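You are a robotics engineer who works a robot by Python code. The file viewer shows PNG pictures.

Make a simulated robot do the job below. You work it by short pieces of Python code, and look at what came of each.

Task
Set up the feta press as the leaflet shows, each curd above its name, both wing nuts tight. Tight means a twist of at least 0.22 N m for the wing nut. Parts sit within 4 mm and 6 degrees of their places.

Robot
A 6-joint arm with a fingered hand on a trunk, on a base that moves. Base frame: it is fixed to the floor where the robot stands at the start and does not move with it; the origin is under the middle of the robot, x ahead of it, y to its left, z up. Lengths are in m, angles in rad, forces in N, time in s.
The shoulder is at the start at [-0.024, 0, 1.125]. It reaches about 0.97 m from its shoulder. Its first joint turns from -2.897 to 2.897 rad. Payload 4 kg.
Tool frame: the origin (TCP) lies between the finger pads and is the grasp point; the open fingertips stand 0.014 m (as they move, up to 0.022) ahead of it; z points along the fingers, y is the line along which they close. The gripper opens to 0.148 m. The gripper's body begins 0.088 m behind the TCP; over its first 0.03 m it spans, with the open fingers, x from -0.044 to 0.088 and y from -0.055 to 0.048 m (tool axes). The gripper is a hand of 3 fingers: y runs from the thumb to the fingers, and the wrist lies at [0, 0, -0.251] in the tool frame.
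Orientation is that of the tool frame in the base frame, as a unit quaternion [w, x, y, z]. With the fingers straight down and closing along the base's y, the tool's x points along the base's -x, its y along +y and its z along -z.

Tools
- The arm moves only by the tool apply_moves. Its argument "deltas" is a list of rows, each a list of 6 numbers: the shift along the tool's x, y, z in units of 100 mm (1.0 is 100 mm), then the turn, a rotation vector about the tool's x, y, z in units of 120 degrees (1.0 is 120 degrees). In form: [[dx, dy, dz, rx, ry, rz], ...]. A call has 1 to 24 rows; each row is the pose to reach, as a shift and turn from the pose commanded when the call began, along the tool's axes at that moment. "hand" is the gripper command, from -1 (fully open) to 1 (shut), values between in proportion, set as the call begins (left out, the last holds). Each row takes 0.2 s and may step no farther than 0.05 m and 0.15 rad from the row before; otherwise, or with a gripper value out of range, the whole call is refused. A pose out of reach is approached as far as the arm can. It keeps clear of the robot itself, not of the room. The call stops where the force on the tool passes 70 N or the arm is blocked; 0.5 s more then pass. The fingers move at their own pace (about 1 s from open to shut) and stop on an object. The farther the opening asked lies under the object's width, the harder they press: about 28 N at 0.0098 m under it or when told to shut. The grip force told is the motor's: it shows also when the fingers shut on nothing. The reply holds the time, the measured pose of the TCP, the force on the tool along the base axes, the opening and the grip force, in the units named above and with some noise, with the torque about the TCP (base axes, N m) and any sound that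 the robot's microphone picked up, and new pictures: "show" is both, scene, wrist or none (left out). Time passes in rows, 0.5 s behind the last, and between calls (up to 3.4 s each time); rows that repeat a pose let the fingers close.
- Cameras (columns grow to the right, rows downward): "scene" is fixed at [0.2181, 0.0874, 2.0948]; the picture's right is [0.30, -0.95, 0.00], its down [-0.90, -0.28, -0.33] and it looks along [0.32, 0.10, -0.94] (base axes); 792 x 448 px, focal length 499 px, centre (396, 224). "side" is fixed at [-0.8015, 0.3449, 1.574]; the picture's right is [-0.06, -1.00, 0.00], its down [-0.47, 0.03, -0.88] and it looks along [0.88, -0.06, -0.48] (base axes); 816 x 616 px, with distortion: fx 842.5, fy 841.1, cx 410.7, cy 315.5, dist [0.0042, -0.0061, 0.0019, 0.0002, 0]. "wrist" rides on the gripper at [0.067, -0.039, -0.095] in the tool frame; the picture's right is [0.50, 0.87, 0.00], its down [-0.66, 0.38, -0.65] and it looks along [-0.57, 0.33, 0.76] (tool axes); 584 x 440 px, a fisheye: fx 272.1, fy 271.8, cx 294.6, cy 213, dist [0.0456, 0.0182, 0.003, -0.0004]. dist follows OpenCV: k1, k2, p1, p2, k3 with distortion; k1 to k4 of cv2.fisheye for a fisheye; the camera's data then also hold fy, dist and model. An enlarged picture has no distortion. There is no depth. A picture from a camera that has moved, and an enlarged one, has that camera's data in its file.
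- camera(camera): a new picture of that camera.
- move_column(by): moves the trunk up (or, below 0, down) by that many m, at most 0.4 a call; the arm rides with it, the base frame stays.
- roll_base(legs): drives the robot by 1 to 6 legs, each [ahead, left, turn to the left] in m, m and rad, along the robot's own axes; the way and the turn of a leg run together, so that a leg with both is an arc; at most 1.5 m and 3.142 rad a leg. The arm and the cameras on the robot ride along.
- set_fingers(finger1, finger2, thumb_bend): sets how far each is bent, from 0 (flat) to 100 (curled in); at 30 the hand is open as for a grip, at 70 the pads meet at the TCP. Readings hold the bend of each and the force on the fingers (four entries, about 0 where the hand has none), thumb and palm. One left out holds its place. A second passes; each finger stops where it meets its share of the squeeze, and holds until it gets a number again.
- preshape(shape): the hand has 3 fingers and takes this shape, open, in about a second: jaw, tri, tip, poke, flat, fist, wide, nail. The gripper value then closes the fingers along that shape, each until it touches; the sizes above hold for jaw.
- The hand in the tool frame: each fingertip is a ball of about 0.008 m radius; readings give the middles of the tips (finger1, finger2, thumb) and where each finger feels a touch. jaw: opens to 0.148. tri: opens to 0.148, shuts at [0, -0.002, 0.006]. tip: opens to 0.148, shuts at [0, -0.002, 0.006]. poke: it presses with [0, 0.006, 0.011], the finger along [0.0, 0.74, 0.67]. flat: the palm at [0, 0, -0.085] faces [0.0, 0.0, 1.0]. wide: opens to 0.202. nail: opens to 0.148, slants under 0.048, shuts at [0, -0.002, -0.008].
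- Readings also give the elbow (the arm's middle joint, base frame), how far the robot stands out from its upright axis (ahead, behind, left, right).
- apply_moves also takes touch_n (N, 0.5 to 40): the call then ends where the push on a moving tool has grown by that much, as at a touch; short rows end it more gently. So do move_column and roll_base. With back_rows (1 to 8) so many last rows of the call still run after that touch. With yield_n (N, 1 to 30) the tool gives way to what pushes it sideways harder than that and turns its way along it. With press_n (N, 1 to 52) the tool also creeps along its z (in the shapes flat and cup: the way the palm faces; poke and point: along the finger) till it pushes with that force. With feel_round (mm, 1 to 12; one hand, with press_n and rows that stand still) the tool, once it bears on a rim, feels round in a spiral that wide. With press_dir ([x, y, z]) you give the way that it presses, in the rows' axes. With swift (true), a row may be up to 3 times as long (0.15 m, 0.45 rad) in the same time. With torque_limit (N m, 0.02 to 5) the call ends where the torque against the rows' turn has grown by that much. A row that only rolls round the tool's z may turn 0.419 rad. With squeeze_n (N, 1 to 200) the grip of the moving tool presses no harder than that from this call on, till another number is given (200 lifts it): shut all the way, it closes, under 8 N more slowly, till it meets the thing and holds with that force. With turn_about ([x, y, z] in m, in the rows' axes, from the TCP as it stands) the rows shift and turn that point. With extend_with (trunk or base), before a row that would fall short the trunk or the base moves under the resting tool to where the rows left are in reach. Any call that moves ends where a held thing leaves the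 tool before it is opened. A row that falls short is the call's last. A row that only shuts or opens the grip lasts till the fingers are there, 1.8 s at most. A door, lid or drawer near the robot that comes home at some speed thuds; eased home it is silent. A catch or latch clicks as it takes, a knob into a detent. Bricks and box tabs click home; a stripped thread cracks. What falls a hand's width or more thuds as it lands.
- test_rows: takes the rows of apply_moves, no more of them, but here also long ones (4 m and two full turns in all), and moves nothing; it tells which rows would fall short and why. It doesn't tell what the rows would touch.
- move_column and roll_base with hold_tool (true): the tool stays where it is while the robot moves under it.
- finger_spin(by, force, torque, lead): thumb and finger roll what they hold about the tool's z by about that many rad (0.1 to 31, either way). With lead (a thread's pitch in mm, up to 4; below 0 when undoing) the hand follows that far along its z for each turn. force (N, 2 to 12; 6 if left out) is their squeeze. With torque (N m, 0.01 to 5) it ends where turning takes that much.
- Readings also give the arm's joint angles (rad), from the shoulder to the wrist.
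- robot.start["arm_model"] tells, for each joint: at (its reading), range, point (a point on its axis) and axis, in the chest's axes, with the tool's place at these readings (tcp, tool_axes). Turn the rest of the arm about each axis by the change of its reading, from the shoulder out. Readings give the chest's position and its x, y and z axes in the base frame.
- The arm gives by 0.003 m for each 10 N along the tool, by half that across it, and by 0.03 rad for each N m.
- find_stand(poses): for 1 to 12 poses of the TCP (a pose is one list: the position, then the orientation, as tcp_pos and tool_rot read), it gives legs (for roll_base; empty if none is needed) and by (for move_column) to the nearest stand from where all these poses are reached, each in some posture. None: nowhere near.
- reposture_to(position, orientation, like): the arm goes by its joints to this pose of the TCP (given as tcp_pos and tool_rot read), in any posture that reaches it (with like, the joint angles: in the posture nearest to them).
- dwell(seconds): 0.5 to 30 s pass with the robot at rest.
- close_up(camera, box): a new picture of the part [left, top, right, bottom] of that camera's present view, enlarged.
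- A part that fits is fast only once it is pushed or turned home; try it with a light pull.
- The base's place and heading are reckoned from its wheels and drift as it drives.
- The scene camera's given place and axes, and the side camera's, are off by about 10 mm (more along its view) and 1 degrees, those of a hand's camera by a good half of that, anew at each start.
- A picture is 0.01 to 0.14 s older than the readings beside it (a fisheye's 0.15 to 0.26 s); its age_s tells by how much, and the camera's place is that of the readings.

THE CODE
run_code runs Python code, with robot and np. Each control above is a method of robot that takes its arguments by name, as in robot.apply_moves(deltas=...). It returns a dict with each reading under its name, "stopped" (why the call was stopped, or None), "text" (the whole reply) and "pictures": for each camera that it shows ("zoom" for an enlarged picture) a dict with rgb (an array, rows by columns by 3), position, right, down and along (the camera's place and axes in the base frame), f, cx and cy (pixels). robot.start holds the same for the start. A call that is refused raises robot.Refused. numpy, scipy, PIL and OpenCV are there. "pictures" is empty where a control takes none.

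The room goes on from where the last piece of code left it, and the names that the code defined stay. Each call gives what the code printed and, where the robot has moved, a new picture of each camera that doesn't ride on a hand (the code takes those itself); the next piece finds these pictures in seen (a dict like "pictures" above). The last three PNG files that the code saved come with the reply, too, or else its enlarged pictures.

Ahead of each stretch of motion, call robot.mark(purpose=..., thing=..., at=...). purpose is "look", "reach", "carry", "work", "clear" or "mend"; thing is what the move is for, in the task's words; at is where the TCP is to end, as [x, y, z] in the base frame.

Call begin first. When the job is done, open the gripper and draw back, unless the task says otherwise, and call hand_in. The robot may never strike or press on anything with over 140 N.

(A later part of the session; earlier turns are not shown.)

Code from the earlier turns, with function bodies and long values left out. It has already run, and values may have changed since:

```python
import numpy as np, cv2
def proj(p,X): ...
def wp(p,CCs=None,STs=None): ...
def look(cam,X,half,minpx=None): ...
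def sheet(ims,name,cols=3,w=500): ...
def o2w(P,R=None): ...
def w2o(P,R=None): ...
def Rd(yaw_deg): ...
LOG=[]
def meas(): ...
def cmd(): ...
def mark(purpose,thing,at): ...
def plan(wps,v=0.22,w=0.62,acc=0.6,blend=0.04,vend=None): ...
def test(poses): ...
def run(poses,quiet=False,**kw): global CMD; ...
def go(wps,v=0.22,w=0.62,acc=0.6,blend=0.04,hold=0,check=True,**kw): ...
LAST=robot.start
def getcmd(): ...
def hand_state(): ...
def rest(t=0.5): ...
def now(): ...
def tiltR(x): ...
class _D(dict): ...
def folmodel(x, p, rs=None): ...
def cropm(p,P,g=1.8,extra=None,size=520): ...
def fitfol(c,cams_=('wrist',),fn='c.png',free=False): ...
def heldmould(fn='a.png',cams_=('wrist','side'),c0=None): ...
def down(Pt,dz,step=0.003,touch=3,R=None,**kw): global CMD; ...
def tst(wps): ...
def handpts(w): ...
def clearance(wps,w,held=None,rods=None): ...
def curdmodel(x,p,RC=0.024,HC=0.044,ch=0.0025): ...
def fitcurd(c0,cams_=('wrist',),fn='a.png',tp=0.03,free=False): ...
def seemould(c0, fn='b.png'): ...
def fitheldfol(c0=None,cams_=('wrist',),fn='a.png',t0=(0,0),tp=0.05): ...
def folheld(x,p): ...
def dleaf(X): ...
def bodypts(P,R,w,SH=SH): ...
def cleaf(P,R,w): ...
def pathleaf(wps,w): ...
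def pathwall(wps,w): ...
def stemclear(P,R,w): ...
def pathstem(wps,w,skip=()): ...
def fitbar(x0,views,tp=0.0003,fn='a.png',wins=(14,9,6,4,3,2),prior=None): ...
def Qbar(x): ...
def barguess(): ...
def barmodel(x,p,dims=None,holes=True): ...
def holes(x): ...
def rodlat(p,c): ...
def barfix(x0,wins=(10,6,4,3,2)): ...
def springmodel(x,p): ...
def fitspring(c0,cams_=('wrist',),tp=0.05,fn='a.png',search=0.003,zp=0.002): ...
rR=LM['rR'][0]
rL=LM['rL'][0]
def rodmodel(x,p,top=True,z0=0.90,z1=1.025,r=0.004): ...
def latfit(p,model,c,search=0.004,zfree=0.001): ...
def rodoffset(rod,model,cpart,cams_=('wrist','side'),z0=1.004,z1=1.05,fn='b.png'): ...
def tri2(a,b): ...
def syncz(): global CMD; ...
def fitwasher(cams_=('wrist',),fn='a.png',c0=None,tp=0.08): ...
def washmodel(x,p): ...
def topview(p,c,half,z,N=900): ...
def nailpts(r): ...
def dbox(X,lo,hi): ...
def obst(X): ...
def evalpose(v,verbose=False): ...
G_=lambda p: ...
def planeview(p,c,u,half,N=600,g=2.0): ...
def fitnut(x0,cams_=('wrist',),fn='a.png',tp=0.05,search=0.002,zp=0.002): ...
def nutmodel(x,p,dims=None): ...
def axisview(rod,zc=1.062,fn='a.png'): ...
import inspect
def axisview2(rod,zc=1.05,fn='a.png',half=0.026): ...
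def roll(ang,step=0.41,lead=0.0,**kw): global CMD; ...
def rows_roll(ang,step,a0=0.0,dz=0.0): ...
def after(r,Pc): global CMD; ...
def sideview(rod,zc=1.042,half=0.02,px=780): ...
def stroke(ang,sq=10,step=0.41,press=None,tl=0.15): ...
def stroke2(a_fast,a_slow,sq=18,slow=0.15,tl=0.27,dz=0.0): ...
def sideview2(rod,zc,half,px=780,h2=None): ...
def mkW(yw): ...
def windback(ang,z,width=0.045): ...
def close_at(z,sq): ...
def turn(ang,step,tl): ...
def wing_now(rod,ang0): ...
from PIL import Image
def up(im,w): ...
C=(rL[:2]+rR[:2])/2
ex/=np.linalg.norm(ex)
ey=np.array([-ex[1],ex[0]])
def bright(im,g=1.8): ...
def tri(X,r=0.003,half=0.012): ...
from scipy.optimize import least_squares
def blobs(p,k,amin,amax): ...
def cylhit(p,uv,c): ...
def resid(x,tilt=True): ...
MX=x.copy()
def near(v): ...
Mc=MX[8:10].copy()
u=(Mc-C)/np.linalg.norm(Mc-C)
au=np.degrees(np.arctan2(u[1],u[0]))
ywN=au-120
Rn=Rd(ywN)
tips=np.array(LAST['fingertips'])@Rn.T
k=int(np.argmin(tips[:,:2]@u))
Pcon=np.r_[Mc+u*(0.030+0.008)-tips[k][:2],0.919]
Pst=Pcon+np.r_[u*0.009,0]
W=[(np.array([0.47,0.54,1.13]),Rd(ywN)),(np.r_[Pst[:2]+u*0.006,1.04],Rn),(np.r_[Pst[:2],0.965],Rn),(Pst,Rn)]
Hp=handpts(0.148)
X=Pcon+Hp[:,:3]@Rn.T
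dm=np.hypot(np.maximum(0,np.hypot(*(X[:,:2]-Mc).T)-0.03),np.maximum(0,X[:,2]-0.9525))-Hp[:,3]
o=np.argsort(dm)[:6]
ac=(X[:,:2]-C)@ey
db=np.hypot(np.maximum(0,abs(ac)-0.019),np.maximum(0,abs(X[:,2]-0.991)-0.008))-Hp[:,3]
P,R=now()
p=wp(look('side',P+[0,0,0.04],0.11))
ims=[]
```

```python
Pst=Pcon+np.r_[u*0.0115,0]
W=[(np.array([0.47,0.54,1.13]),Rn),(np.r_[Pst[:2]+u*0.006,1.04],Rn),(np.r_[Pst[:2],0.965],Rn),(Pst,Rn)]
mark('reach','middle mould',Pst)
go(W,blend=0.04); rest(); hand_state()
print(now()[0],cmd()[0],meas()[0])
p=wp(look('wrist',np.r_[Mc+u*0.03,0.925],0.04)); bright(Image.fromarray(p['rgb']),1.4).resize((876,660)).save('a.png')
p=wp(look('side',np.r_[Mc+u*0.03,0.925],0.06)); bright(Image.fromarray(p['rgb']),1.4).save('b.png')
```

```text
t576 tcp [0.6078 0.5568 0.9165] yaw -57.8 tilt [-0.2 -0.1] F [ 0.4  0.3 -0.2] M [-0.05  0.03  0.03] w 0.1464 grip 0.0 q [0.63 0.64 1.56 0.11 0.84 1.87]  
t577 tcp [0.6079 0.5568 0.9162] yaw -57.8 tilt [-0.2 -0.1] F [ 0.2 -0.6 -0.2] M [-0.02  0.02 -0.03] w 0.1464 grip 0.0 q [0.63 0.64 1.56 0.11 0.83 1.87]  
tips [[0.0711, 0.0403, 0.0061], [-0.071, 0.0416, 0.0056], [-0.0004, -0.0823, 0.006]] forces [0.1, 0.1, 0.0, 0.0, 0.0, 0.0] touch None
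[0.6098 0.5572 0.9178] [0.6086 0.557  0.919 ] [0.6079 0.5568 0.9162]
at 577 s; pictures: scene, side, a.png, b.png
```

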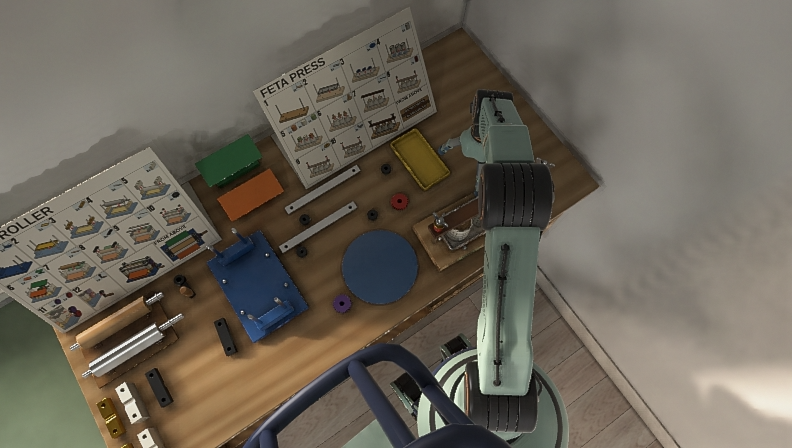

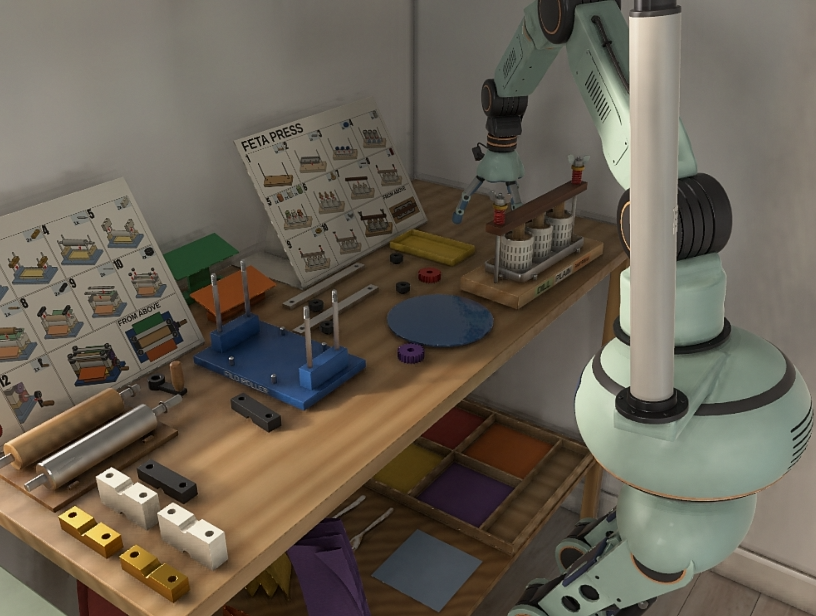

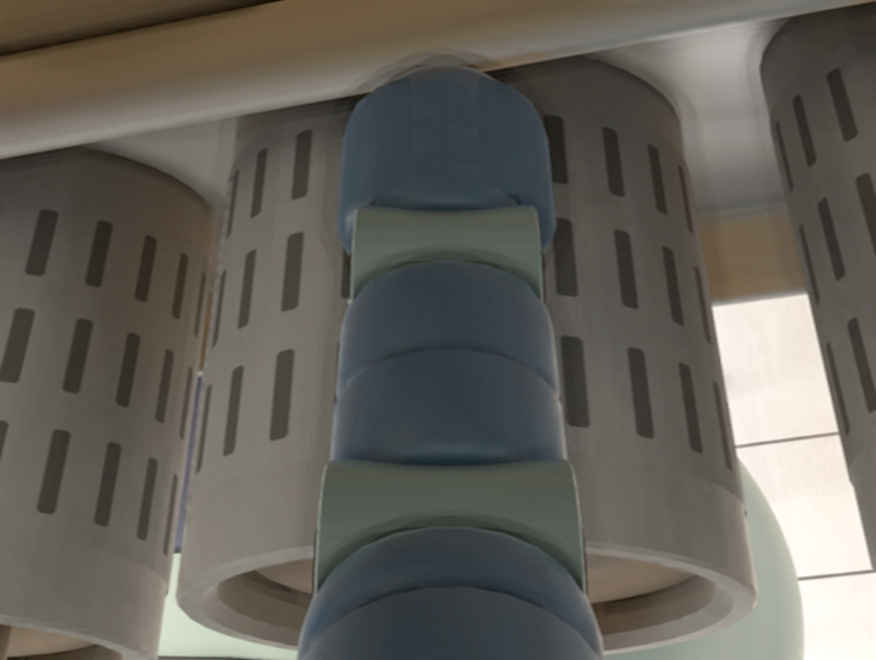

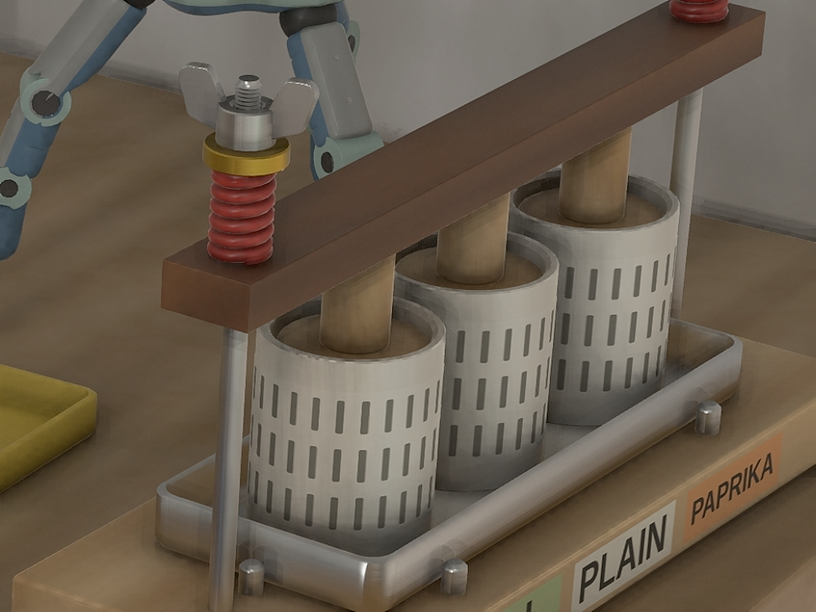

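```python
def mouldxy(name,i,s,cams=('side',)):
    c=MX[3+5*i:5+5*i]; th=MX[5+5*i]; c0=np.r_[C+ex*s,0.9525]; ob=[]
    for cm in cams:
        p=wp(look(cm,c0-[0,0,0.033],0.05)); ppm=p['f']/np.linalg.norm(c0-p['position'])*1e-3; fs=1 if cm=='side' else 0.45
        B=blobs(p,int(4.5*ppm)|1,8*fs*ppm**2,40*fs*ppm**2); v=p['position'][:2]-c; a0=np.arctan2(v[1],v[0])
        for uv in B:
            X=cylhit(p,uv,c)
            if X is None: continue
            a=(np.arctan2(X[1]-c[1],X[0]-c[0])-a0+np.pi)%(2*np.pi)-np.pi
            lo=-0.9 if name=='L' and cm=='side' else (-0.1 if cm=='side' else -0.4)
            if 0.893<X[2]<0.942 and lo<a<0.95: ob.append((p,uv,int(round((a+a0-th)/(np.pi/12))),int(round((X[2]-0.9012)/0.0165))))
    def rs(x):
        r=[]
        for p,uv,j,ring in ob:
            a=x[2]+j*np.pi/12; r+=list((proj(p,np.r_[x[:2],MX[0]+x[5]]+tiltR(x[3:5])@np.array([MX[2]*np.cos(a),MX[2]*np.sin(a),(ring-1)*MX[1]]))-uv)/0.2)
        return np.r_[r,x[3:5]/0.02,x[5]/0.00005]
    s_=least_squares(rs,np.r_[c,th,0,0,0],loss='soft_l1',x_scale=1e-3); x=s_.x; d=x[:2]-C-ex*s
    print(name,len(ob),'along %.1f across %.1f |%.1f| turn %.1f tilt'%(d@ex*1e3,d@ey*1e3,np.linalg.norm(d)*1e3,np.degrees(x[2]-th)),np.degrees(x[3:5]),'moved',(x[:2]-c)*1e3); return x
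mouldxy('M',1,0)
mark('work','middle mould',Pcon-np.r_[u*0.002,0])
Pc,Rc=cmd(); ds=[0.004,0.007,0.009,0.0105,0.012,0.0135,0.015,0.0165,0.018]
r=run([(Pc-np.r_[u*d,0],Rc) for d in ds],touch_n=2.5)
g=o2w(*getcmd()); CMD=w2o(g[0],Rc); hand_state(); print((Pc-g[0])[:2]@u)
r=rest(); print(r['mean force'])
x=mouldxy('M',1,0)
p=wp(look('wrist',np.r_[Mc+u*0.03,0.925],0.04)); bright(Image.fromarray(p['rgb']),1.4).resize((876,660)).save('a.png')
p=wp(look('side',np.r_[Mc+u*0.03,0.925],0.06)); bright(Image.fromarray(p['rgb']),1.4).save('b.png')
```

```text
M 12 along 1.0 across 2.7 |2.9| turn -0.1 tilt [-0.1107  0.1191] moved [-0.1663 -0.0995]
t579 tcp [0.6009 0.541  0.919 ] yaw -57.8 tilt [-0.3 -0.2] F [-0.2  2.1  1.1] M [-0.1   0.03 -0.01] w 0.1464 grip 0.0 q [0.64 0.6  1.63 0.11 0.81 1.86]  
tips [[0.0711, 0.0403, 0.0061], [-0.0698, 0.0398, 0.0061], [-0.0004, -0.0823, 0.006]] forces [0.0, 0.1, 0.0, 0.0, 0.0, 0.1] touch None
0.01848471642080097
t579 tcp [0.6003 0.5408 0.9204] yaw -57.7 tilt [-0.2 -0.3] F [0.9 1.9 0.8] M [-0.09  0.05 -0.04] w 0.1463 grip 0.0 q [0.64 0.61 1.63 0.11 0.81 1.86]  
[1.39, 0.95, 1.15]
M 13 along 1.4 across 2.1 |2.6| turn -0.6 tilt [-0.0315  0.0743] moved [ 0.1921 -0.6691]
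at 579 s; pictures: scene, side, a.png, b.png
```

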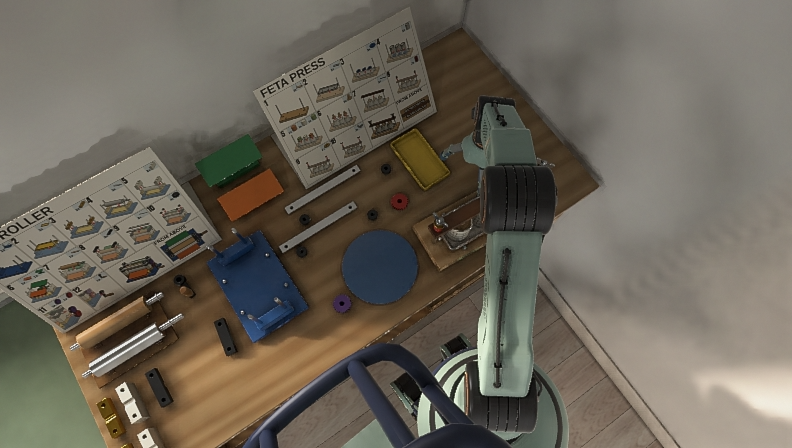

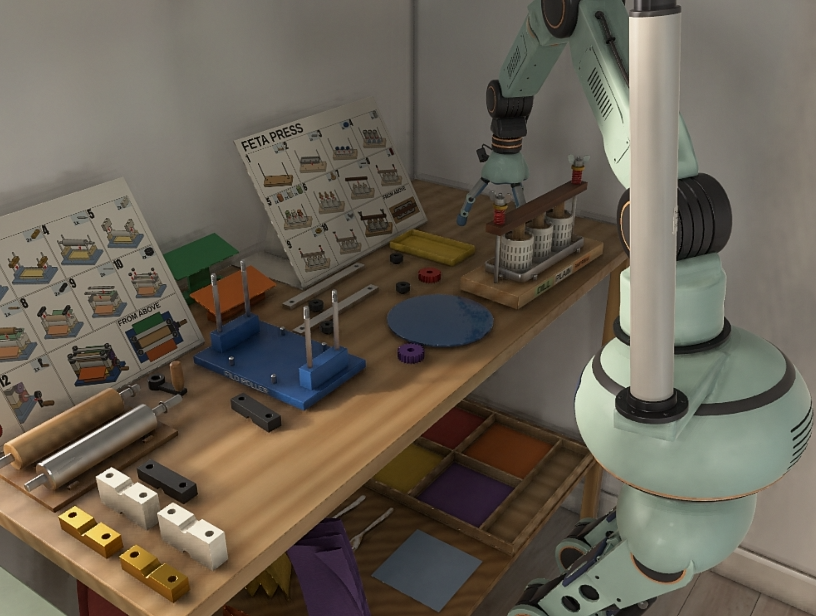

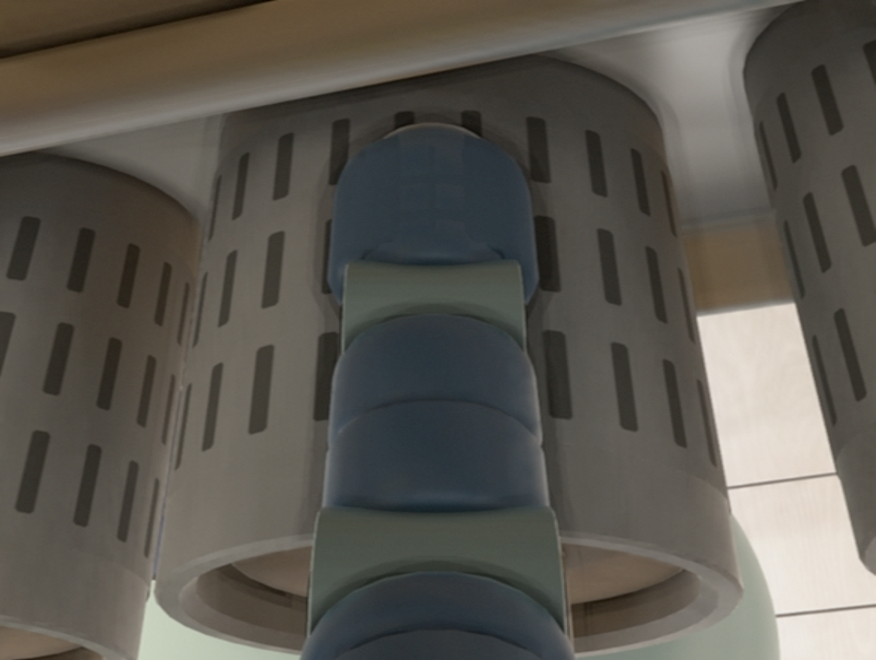

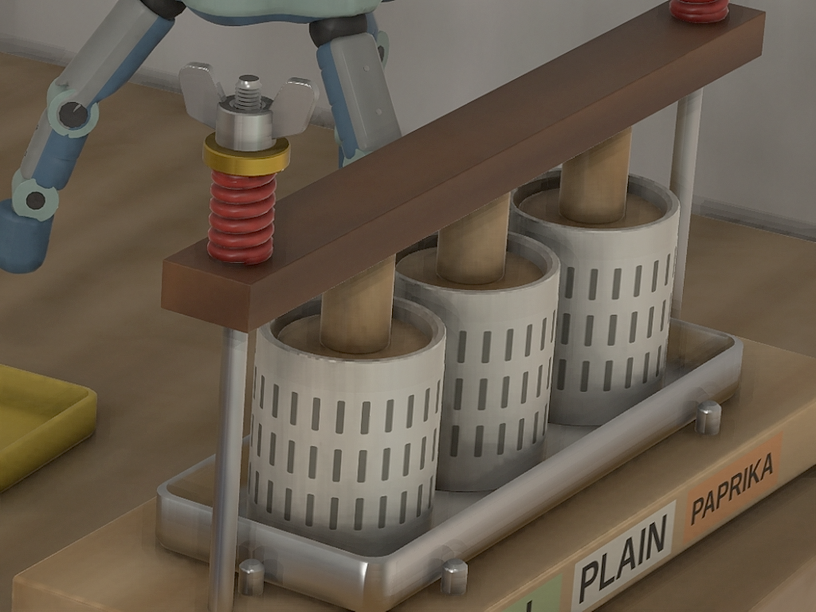

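```python
Pc,Rc=cmd()
r=run([(Pc-np.r_[u*d,0],Rc) for d in (0.001,0.002,0.003,0.004)],touch_n=2.8)
g=o2w(*getcmd()); CMD=w2o(g[0],Rc); hand_state(); print((Pc-g[0])[:2]@u)
r=rest(); print(r['mean force'])
x=mouldxy('M',1,0); mouldxy('L',0,-0.072); mouldxy('R',2,0.072)
c0=np.r_[C,0.947]; p=wp(look('side',c0,0.03)); d=c0-p['position']; n=np.array([-d[1],d[0],0]); n/=np.linalg.norm(n)
i1=planeview(p,c0,-n,0.033,660,1.7)
p=wp(look('wrist',np.r_[Mc+u*0.03,0.925],0.04)); i2=bright(Image.fromarray(p['rgb']),1.4).resize((876,660))
sheet([i1,i2],'a.png',2,700)
```

```text
t581 tcp [0.5977 0.539  0.9204] yaw -57.7 tilt [-0.2 -0.3] F [1.2 1.9 1.3] M [-0.09  0.08  0.03] w 0.1467 grip 0.1 q [0.64 0.6  1.65 0.11 0.8  1.86]  
tips [[0.0711, 0.0403, 0.0061], [-0.0673, 0.0388, 0.009], [-0.0004, -0.0823, 0.006]] forces [0.1, 0.0, 0.0, 0.0, 0.1, 0.0] touch None
0.003672818910057334
t581 tcp [0.5979 0.539  0.9203] yaw -57.8 tilt [-0.3 -0.2] F [2.1 2.5 0.9] M [-0.1   0.04  0.  ] w 0.1466 grip 0.1 q [0.64 0.59 1.65 0.11 0.8  1.86]  
[2.95, 1.29, 0.56]
M 12 along 2.1 across 1.9 |2.8| turn -5.2 tilt [-1.1608  2.0933] moved [ 0.8009 -1.0068]
L 21 along 2.1 across 0.7 |2.2| turn -0.1 tilt [-0.0057 -0.0472] moved [ 0.0579 -0.3397]
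R 12 along 0.8 across -1.1 |1.4| turn -0.1 tilt [ 0.0614 -0.1557] moved [ 0.3152 -0.0914]
at 582 s; pictures: scene, side, a.png
```

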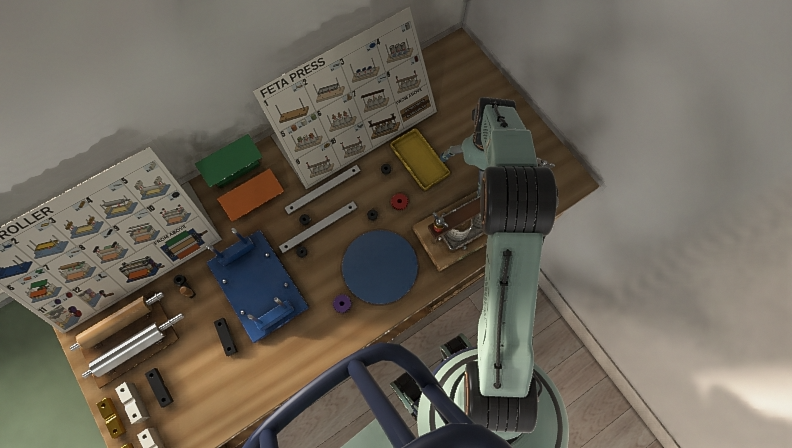

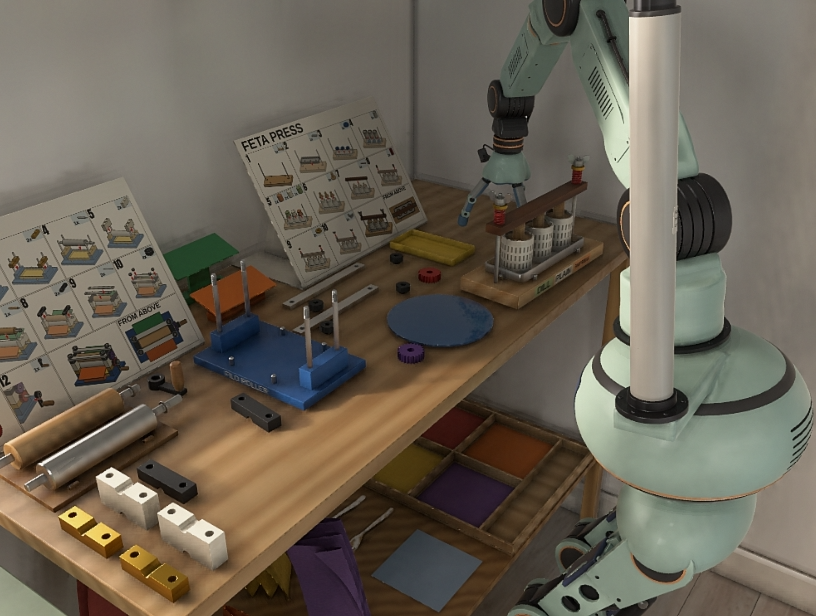

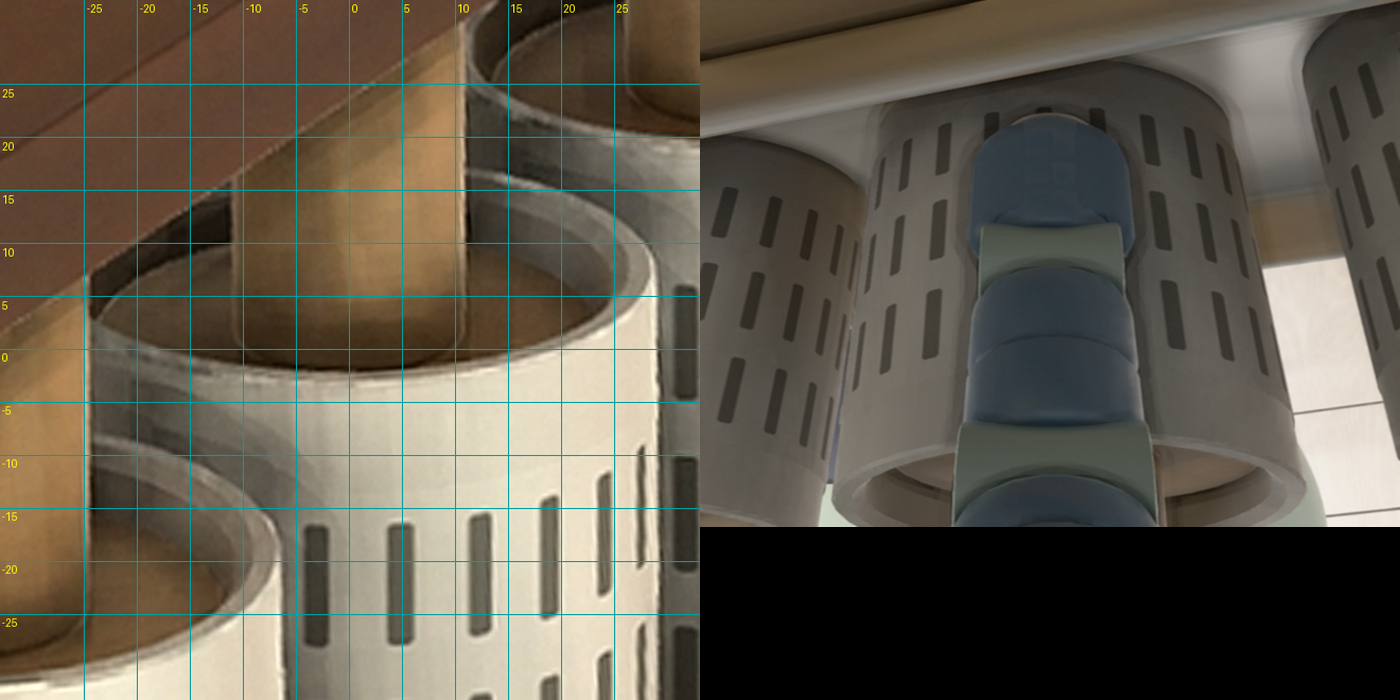

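```python
Pc,Rc=cmd()
mark('clear','middle mould',Pc+np.r_[u*0.018,0])
r=run([(Pc+np.r_[u*d,0],Rc) for d in (0.003,0.007,0.012,0.018)]); rest()
x=mouldxy('M',1,0); mouldxy('L',0,-0.072); mouldxy('R',2,0.072)
p=wp(look('side',c0,0.03))
i1=planeview(p,c0,-n,0.033,660,1.7)
b=robot.close_up(camera='side',box=[495,215,585,283])['pictures']['zoom']['rgb']
sheet([i1,bright(up(b,900))],'a.png',2,780)
p=wp(look('wrist',np.r_[Mc+u*0.03,0.925],0.05)); bright(Image.fromarray(p['rgb']),1.4).resize((876,660)).save('b.png')
```

```text
t583 tcp [0.6059 0.5524 0.9196] yaw -57.7 tilt [-0.3 -0.2] F [-0.5 -0.7  0. ] M [-0.02  0.01 -0.04] w 0.1468 grip 0.0 q [0.64 0.63 1.58 0.11 0.83 1.87]  
t583 tcp [0.6056 0.5522 0.9197] yaw -57.8 tilt [-0.2 -0.1] F [-0.5 -0.2 -0.4] M [0.01 0.02 0.05] w 0.1468 grip 0.1 q [0.64 0.63 1.58 0.11 0.83 1.87]  
M 12 along 1.4 across 1.3 |1.9| turn -5.9 tilt [ 0.0744 -0.0902] moved [ 0.0368 -1.4571]
L 21 along 2.2 across 0.8 |2.3| turn -0.1 tilt [ 0.013 -0.102] moved [ 0.1423 -0.2912]
R 12 along 1.1 across -0.9 |1.4| turn -0.1 tilt [ 0.0944 -0.2748] moved [0.6207 0.0839]
at 583 s; pictures: scene, side, a.png, b.png
```

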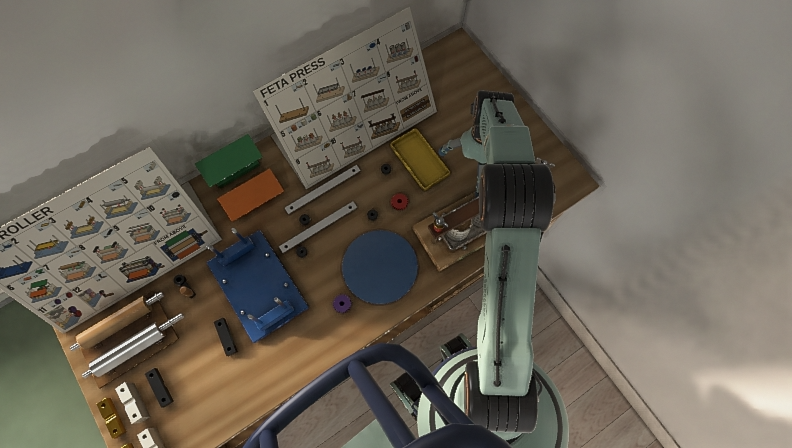

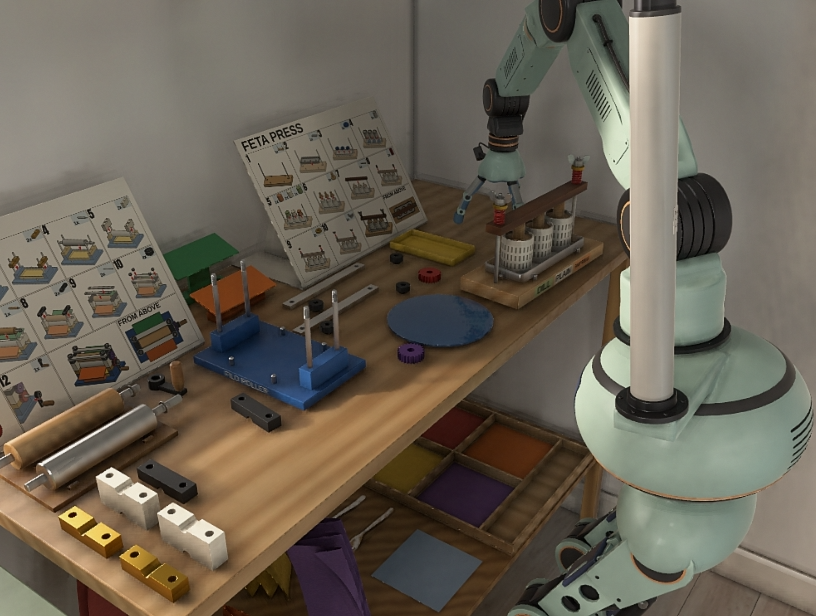

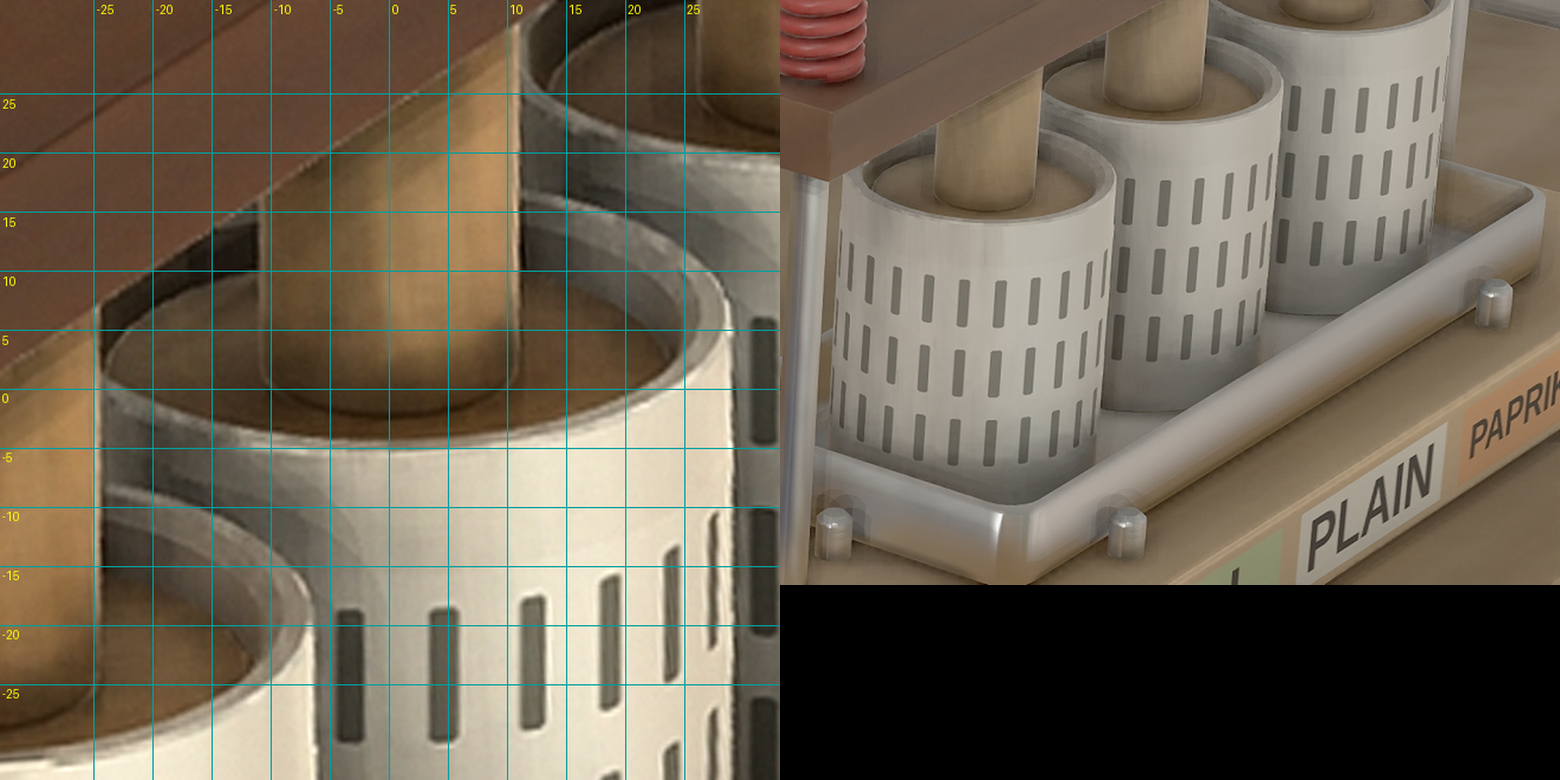

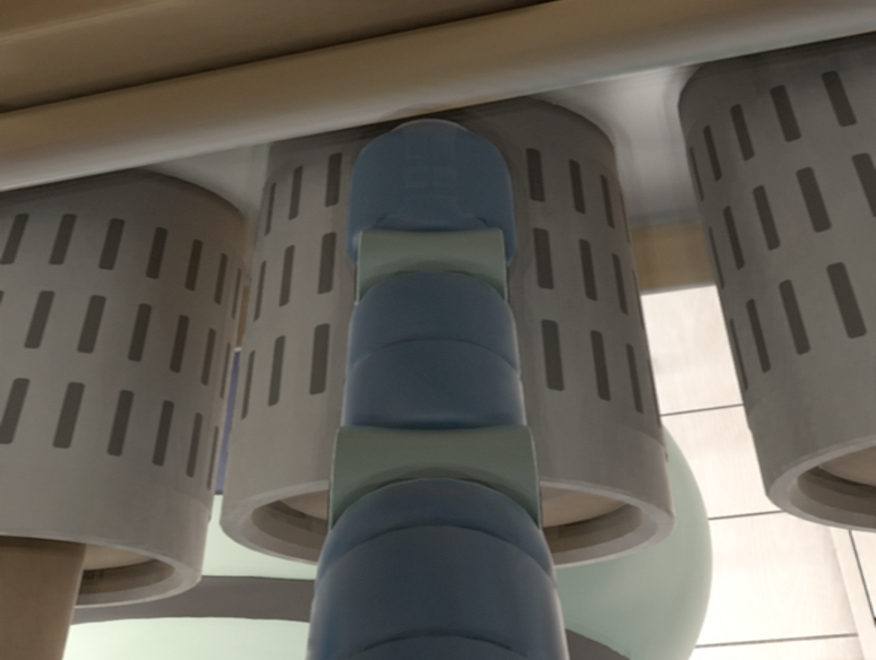

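```python
Pc,Rc=cmd(); Pend=np.r_[Pc[:2]+u*0.03,1.18]
W=[(np.r_[Pc[:2]+u*0.008,0.97],Rc),(Pend,Rc)]
print(clearance(W,0.148),pathleaf(W,0.148))
mark('clear','feta press',Pend)
go(W,blend=0.03); r=rest(); print(r['width'],r['mean force'])
mouldxy('L',0,-0.072); mouldxy('M',1,0); mouldxy('R',2,0.072)
a=robot.close_up(camera='side',box=[455,145,615,315])['pictures']['zoom']['rgb']; bright(up(a,1000),1.3).save('b.png')
sheet([sideview2(rL,1.025,0.04),sideview2(rR,1.025,0.04)],'a.png',2,780)
st=robot.start['pictures']; 
sheet([Image.fromarray(st['side']['rgb']),Image.fromarray(robot.camera(camera='side')['pictures']['side']['rgb'])],'c.png',2,780)
print([(l['t'],l['heard']) for l in LOG if l.get('heard')])
```

```text
[92, 97] [(129, 294, np.float64(0.425), np.float64(0.44)), (148, 274, np.float64(0.44), np.float64(0.544))]
t585 tcp [0.6207 0.5784 1.1793] yaw -57.7 tilt [-0.2 -0.1] F [ 0.4  0.2 -0.5] M [ 0.01  0.01 -0.01] w 0.1468 grip 0.0 q [0.66 0.49 1.04 0.08 1.51 1.91]  
t586 tcp [0.6207 0.5784 1.1794] yaw -57.8 tilt [-0.2 -0.1] F [0.2 0.3 0.1] M [ 0.01 -0.01  0.03] w 0.1468 grip 0.0 q [0.67 0.49 1.04 0.08 1.51 1.91]  
0.1468 [0.32, -0.08, -0.15]
L 21 along 2.2 across 0.8 |2.3| turn -0.0 tilt [ 0.0068 -0.0981] moved [ 0.1392 -0.2755]
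M 12 along 1.4 across 1.4 |2.0| turn -5.9 tilt [ 0.1042 -0.1532] moved [ 0.1125 -1.4215]
R 12 along 1.1 across -0.9 |1.4| turn -0.0 tilt [ 0.1036 -0.3134] moved [0.633  0.1004]
[(63.3, 'thud')]
at 586 s; pictures: scene, side, b.png, a.png, c.png
```

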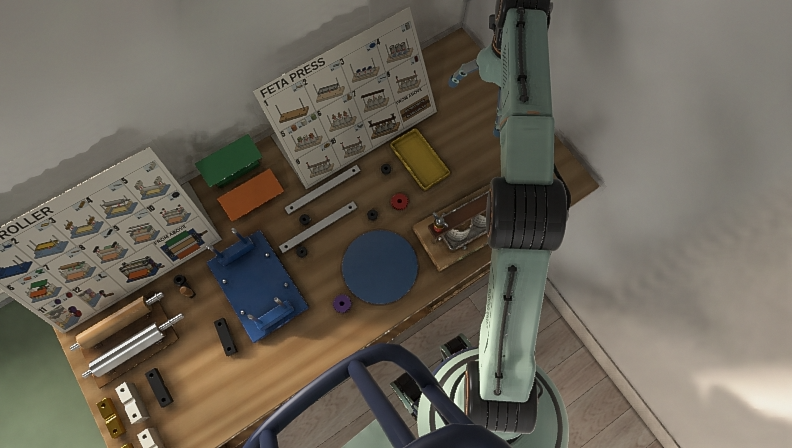

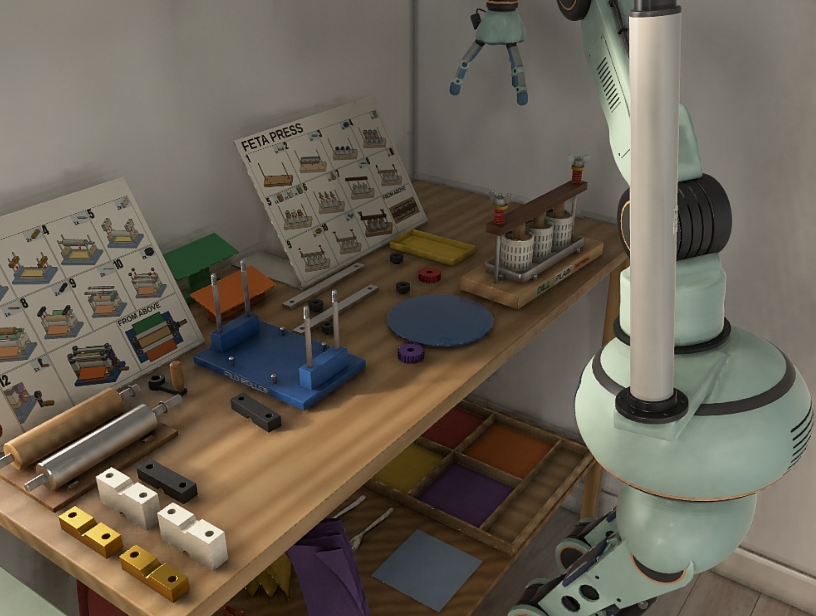

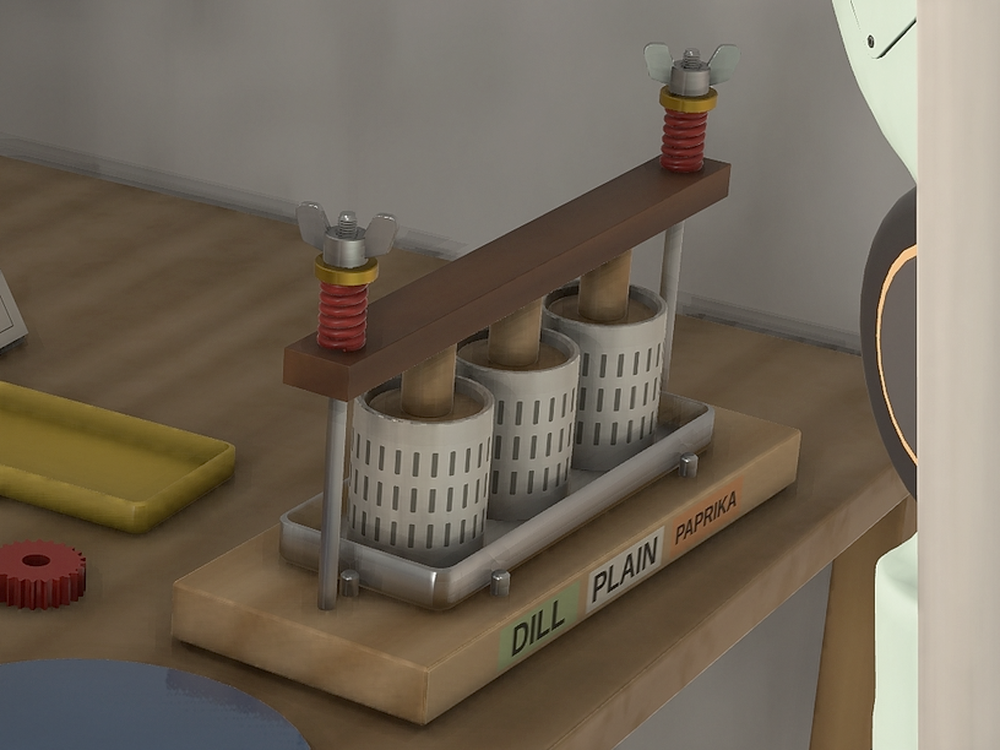

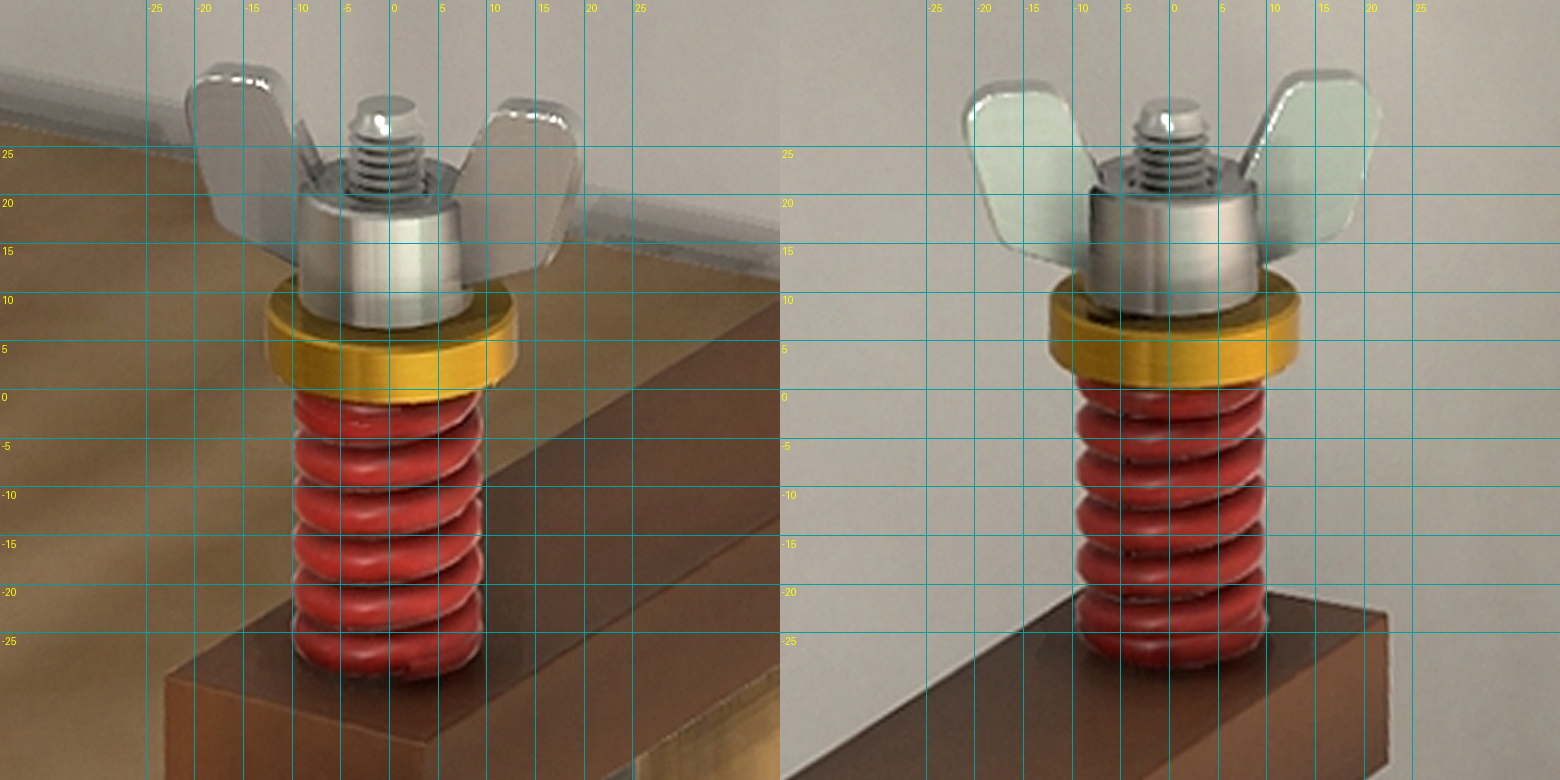

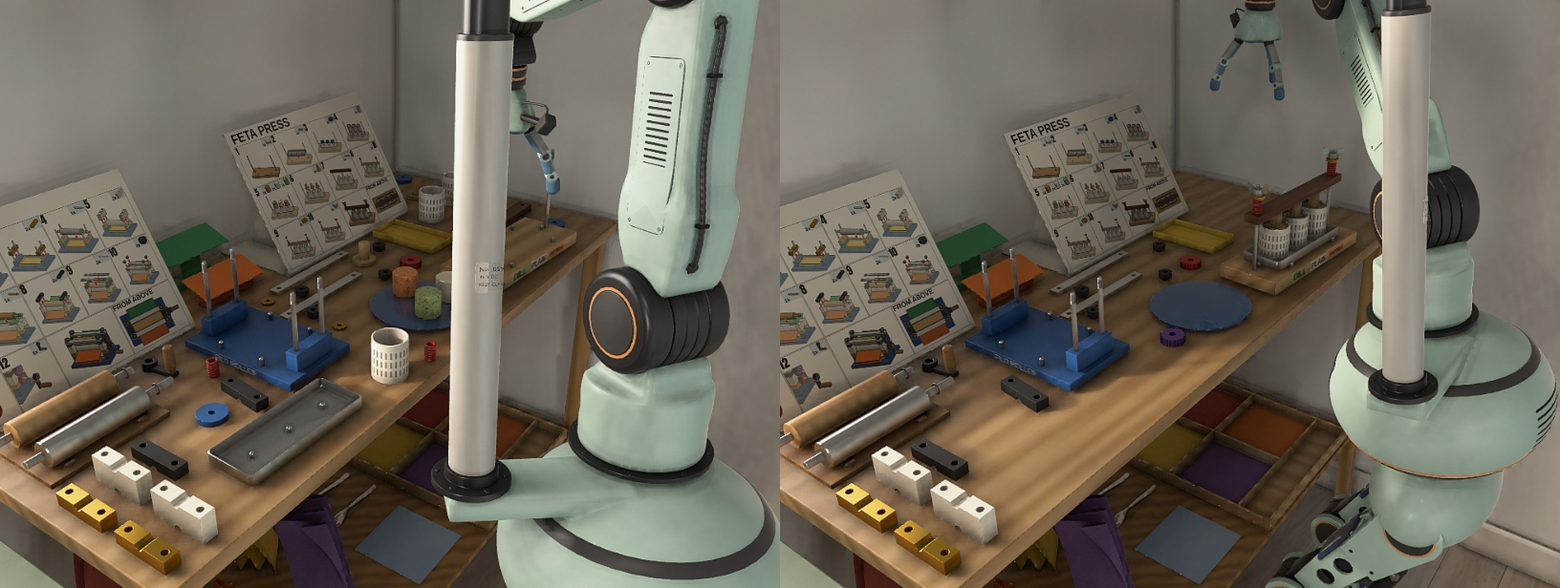

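Request:
hand_in()

```text
Handed in.
```

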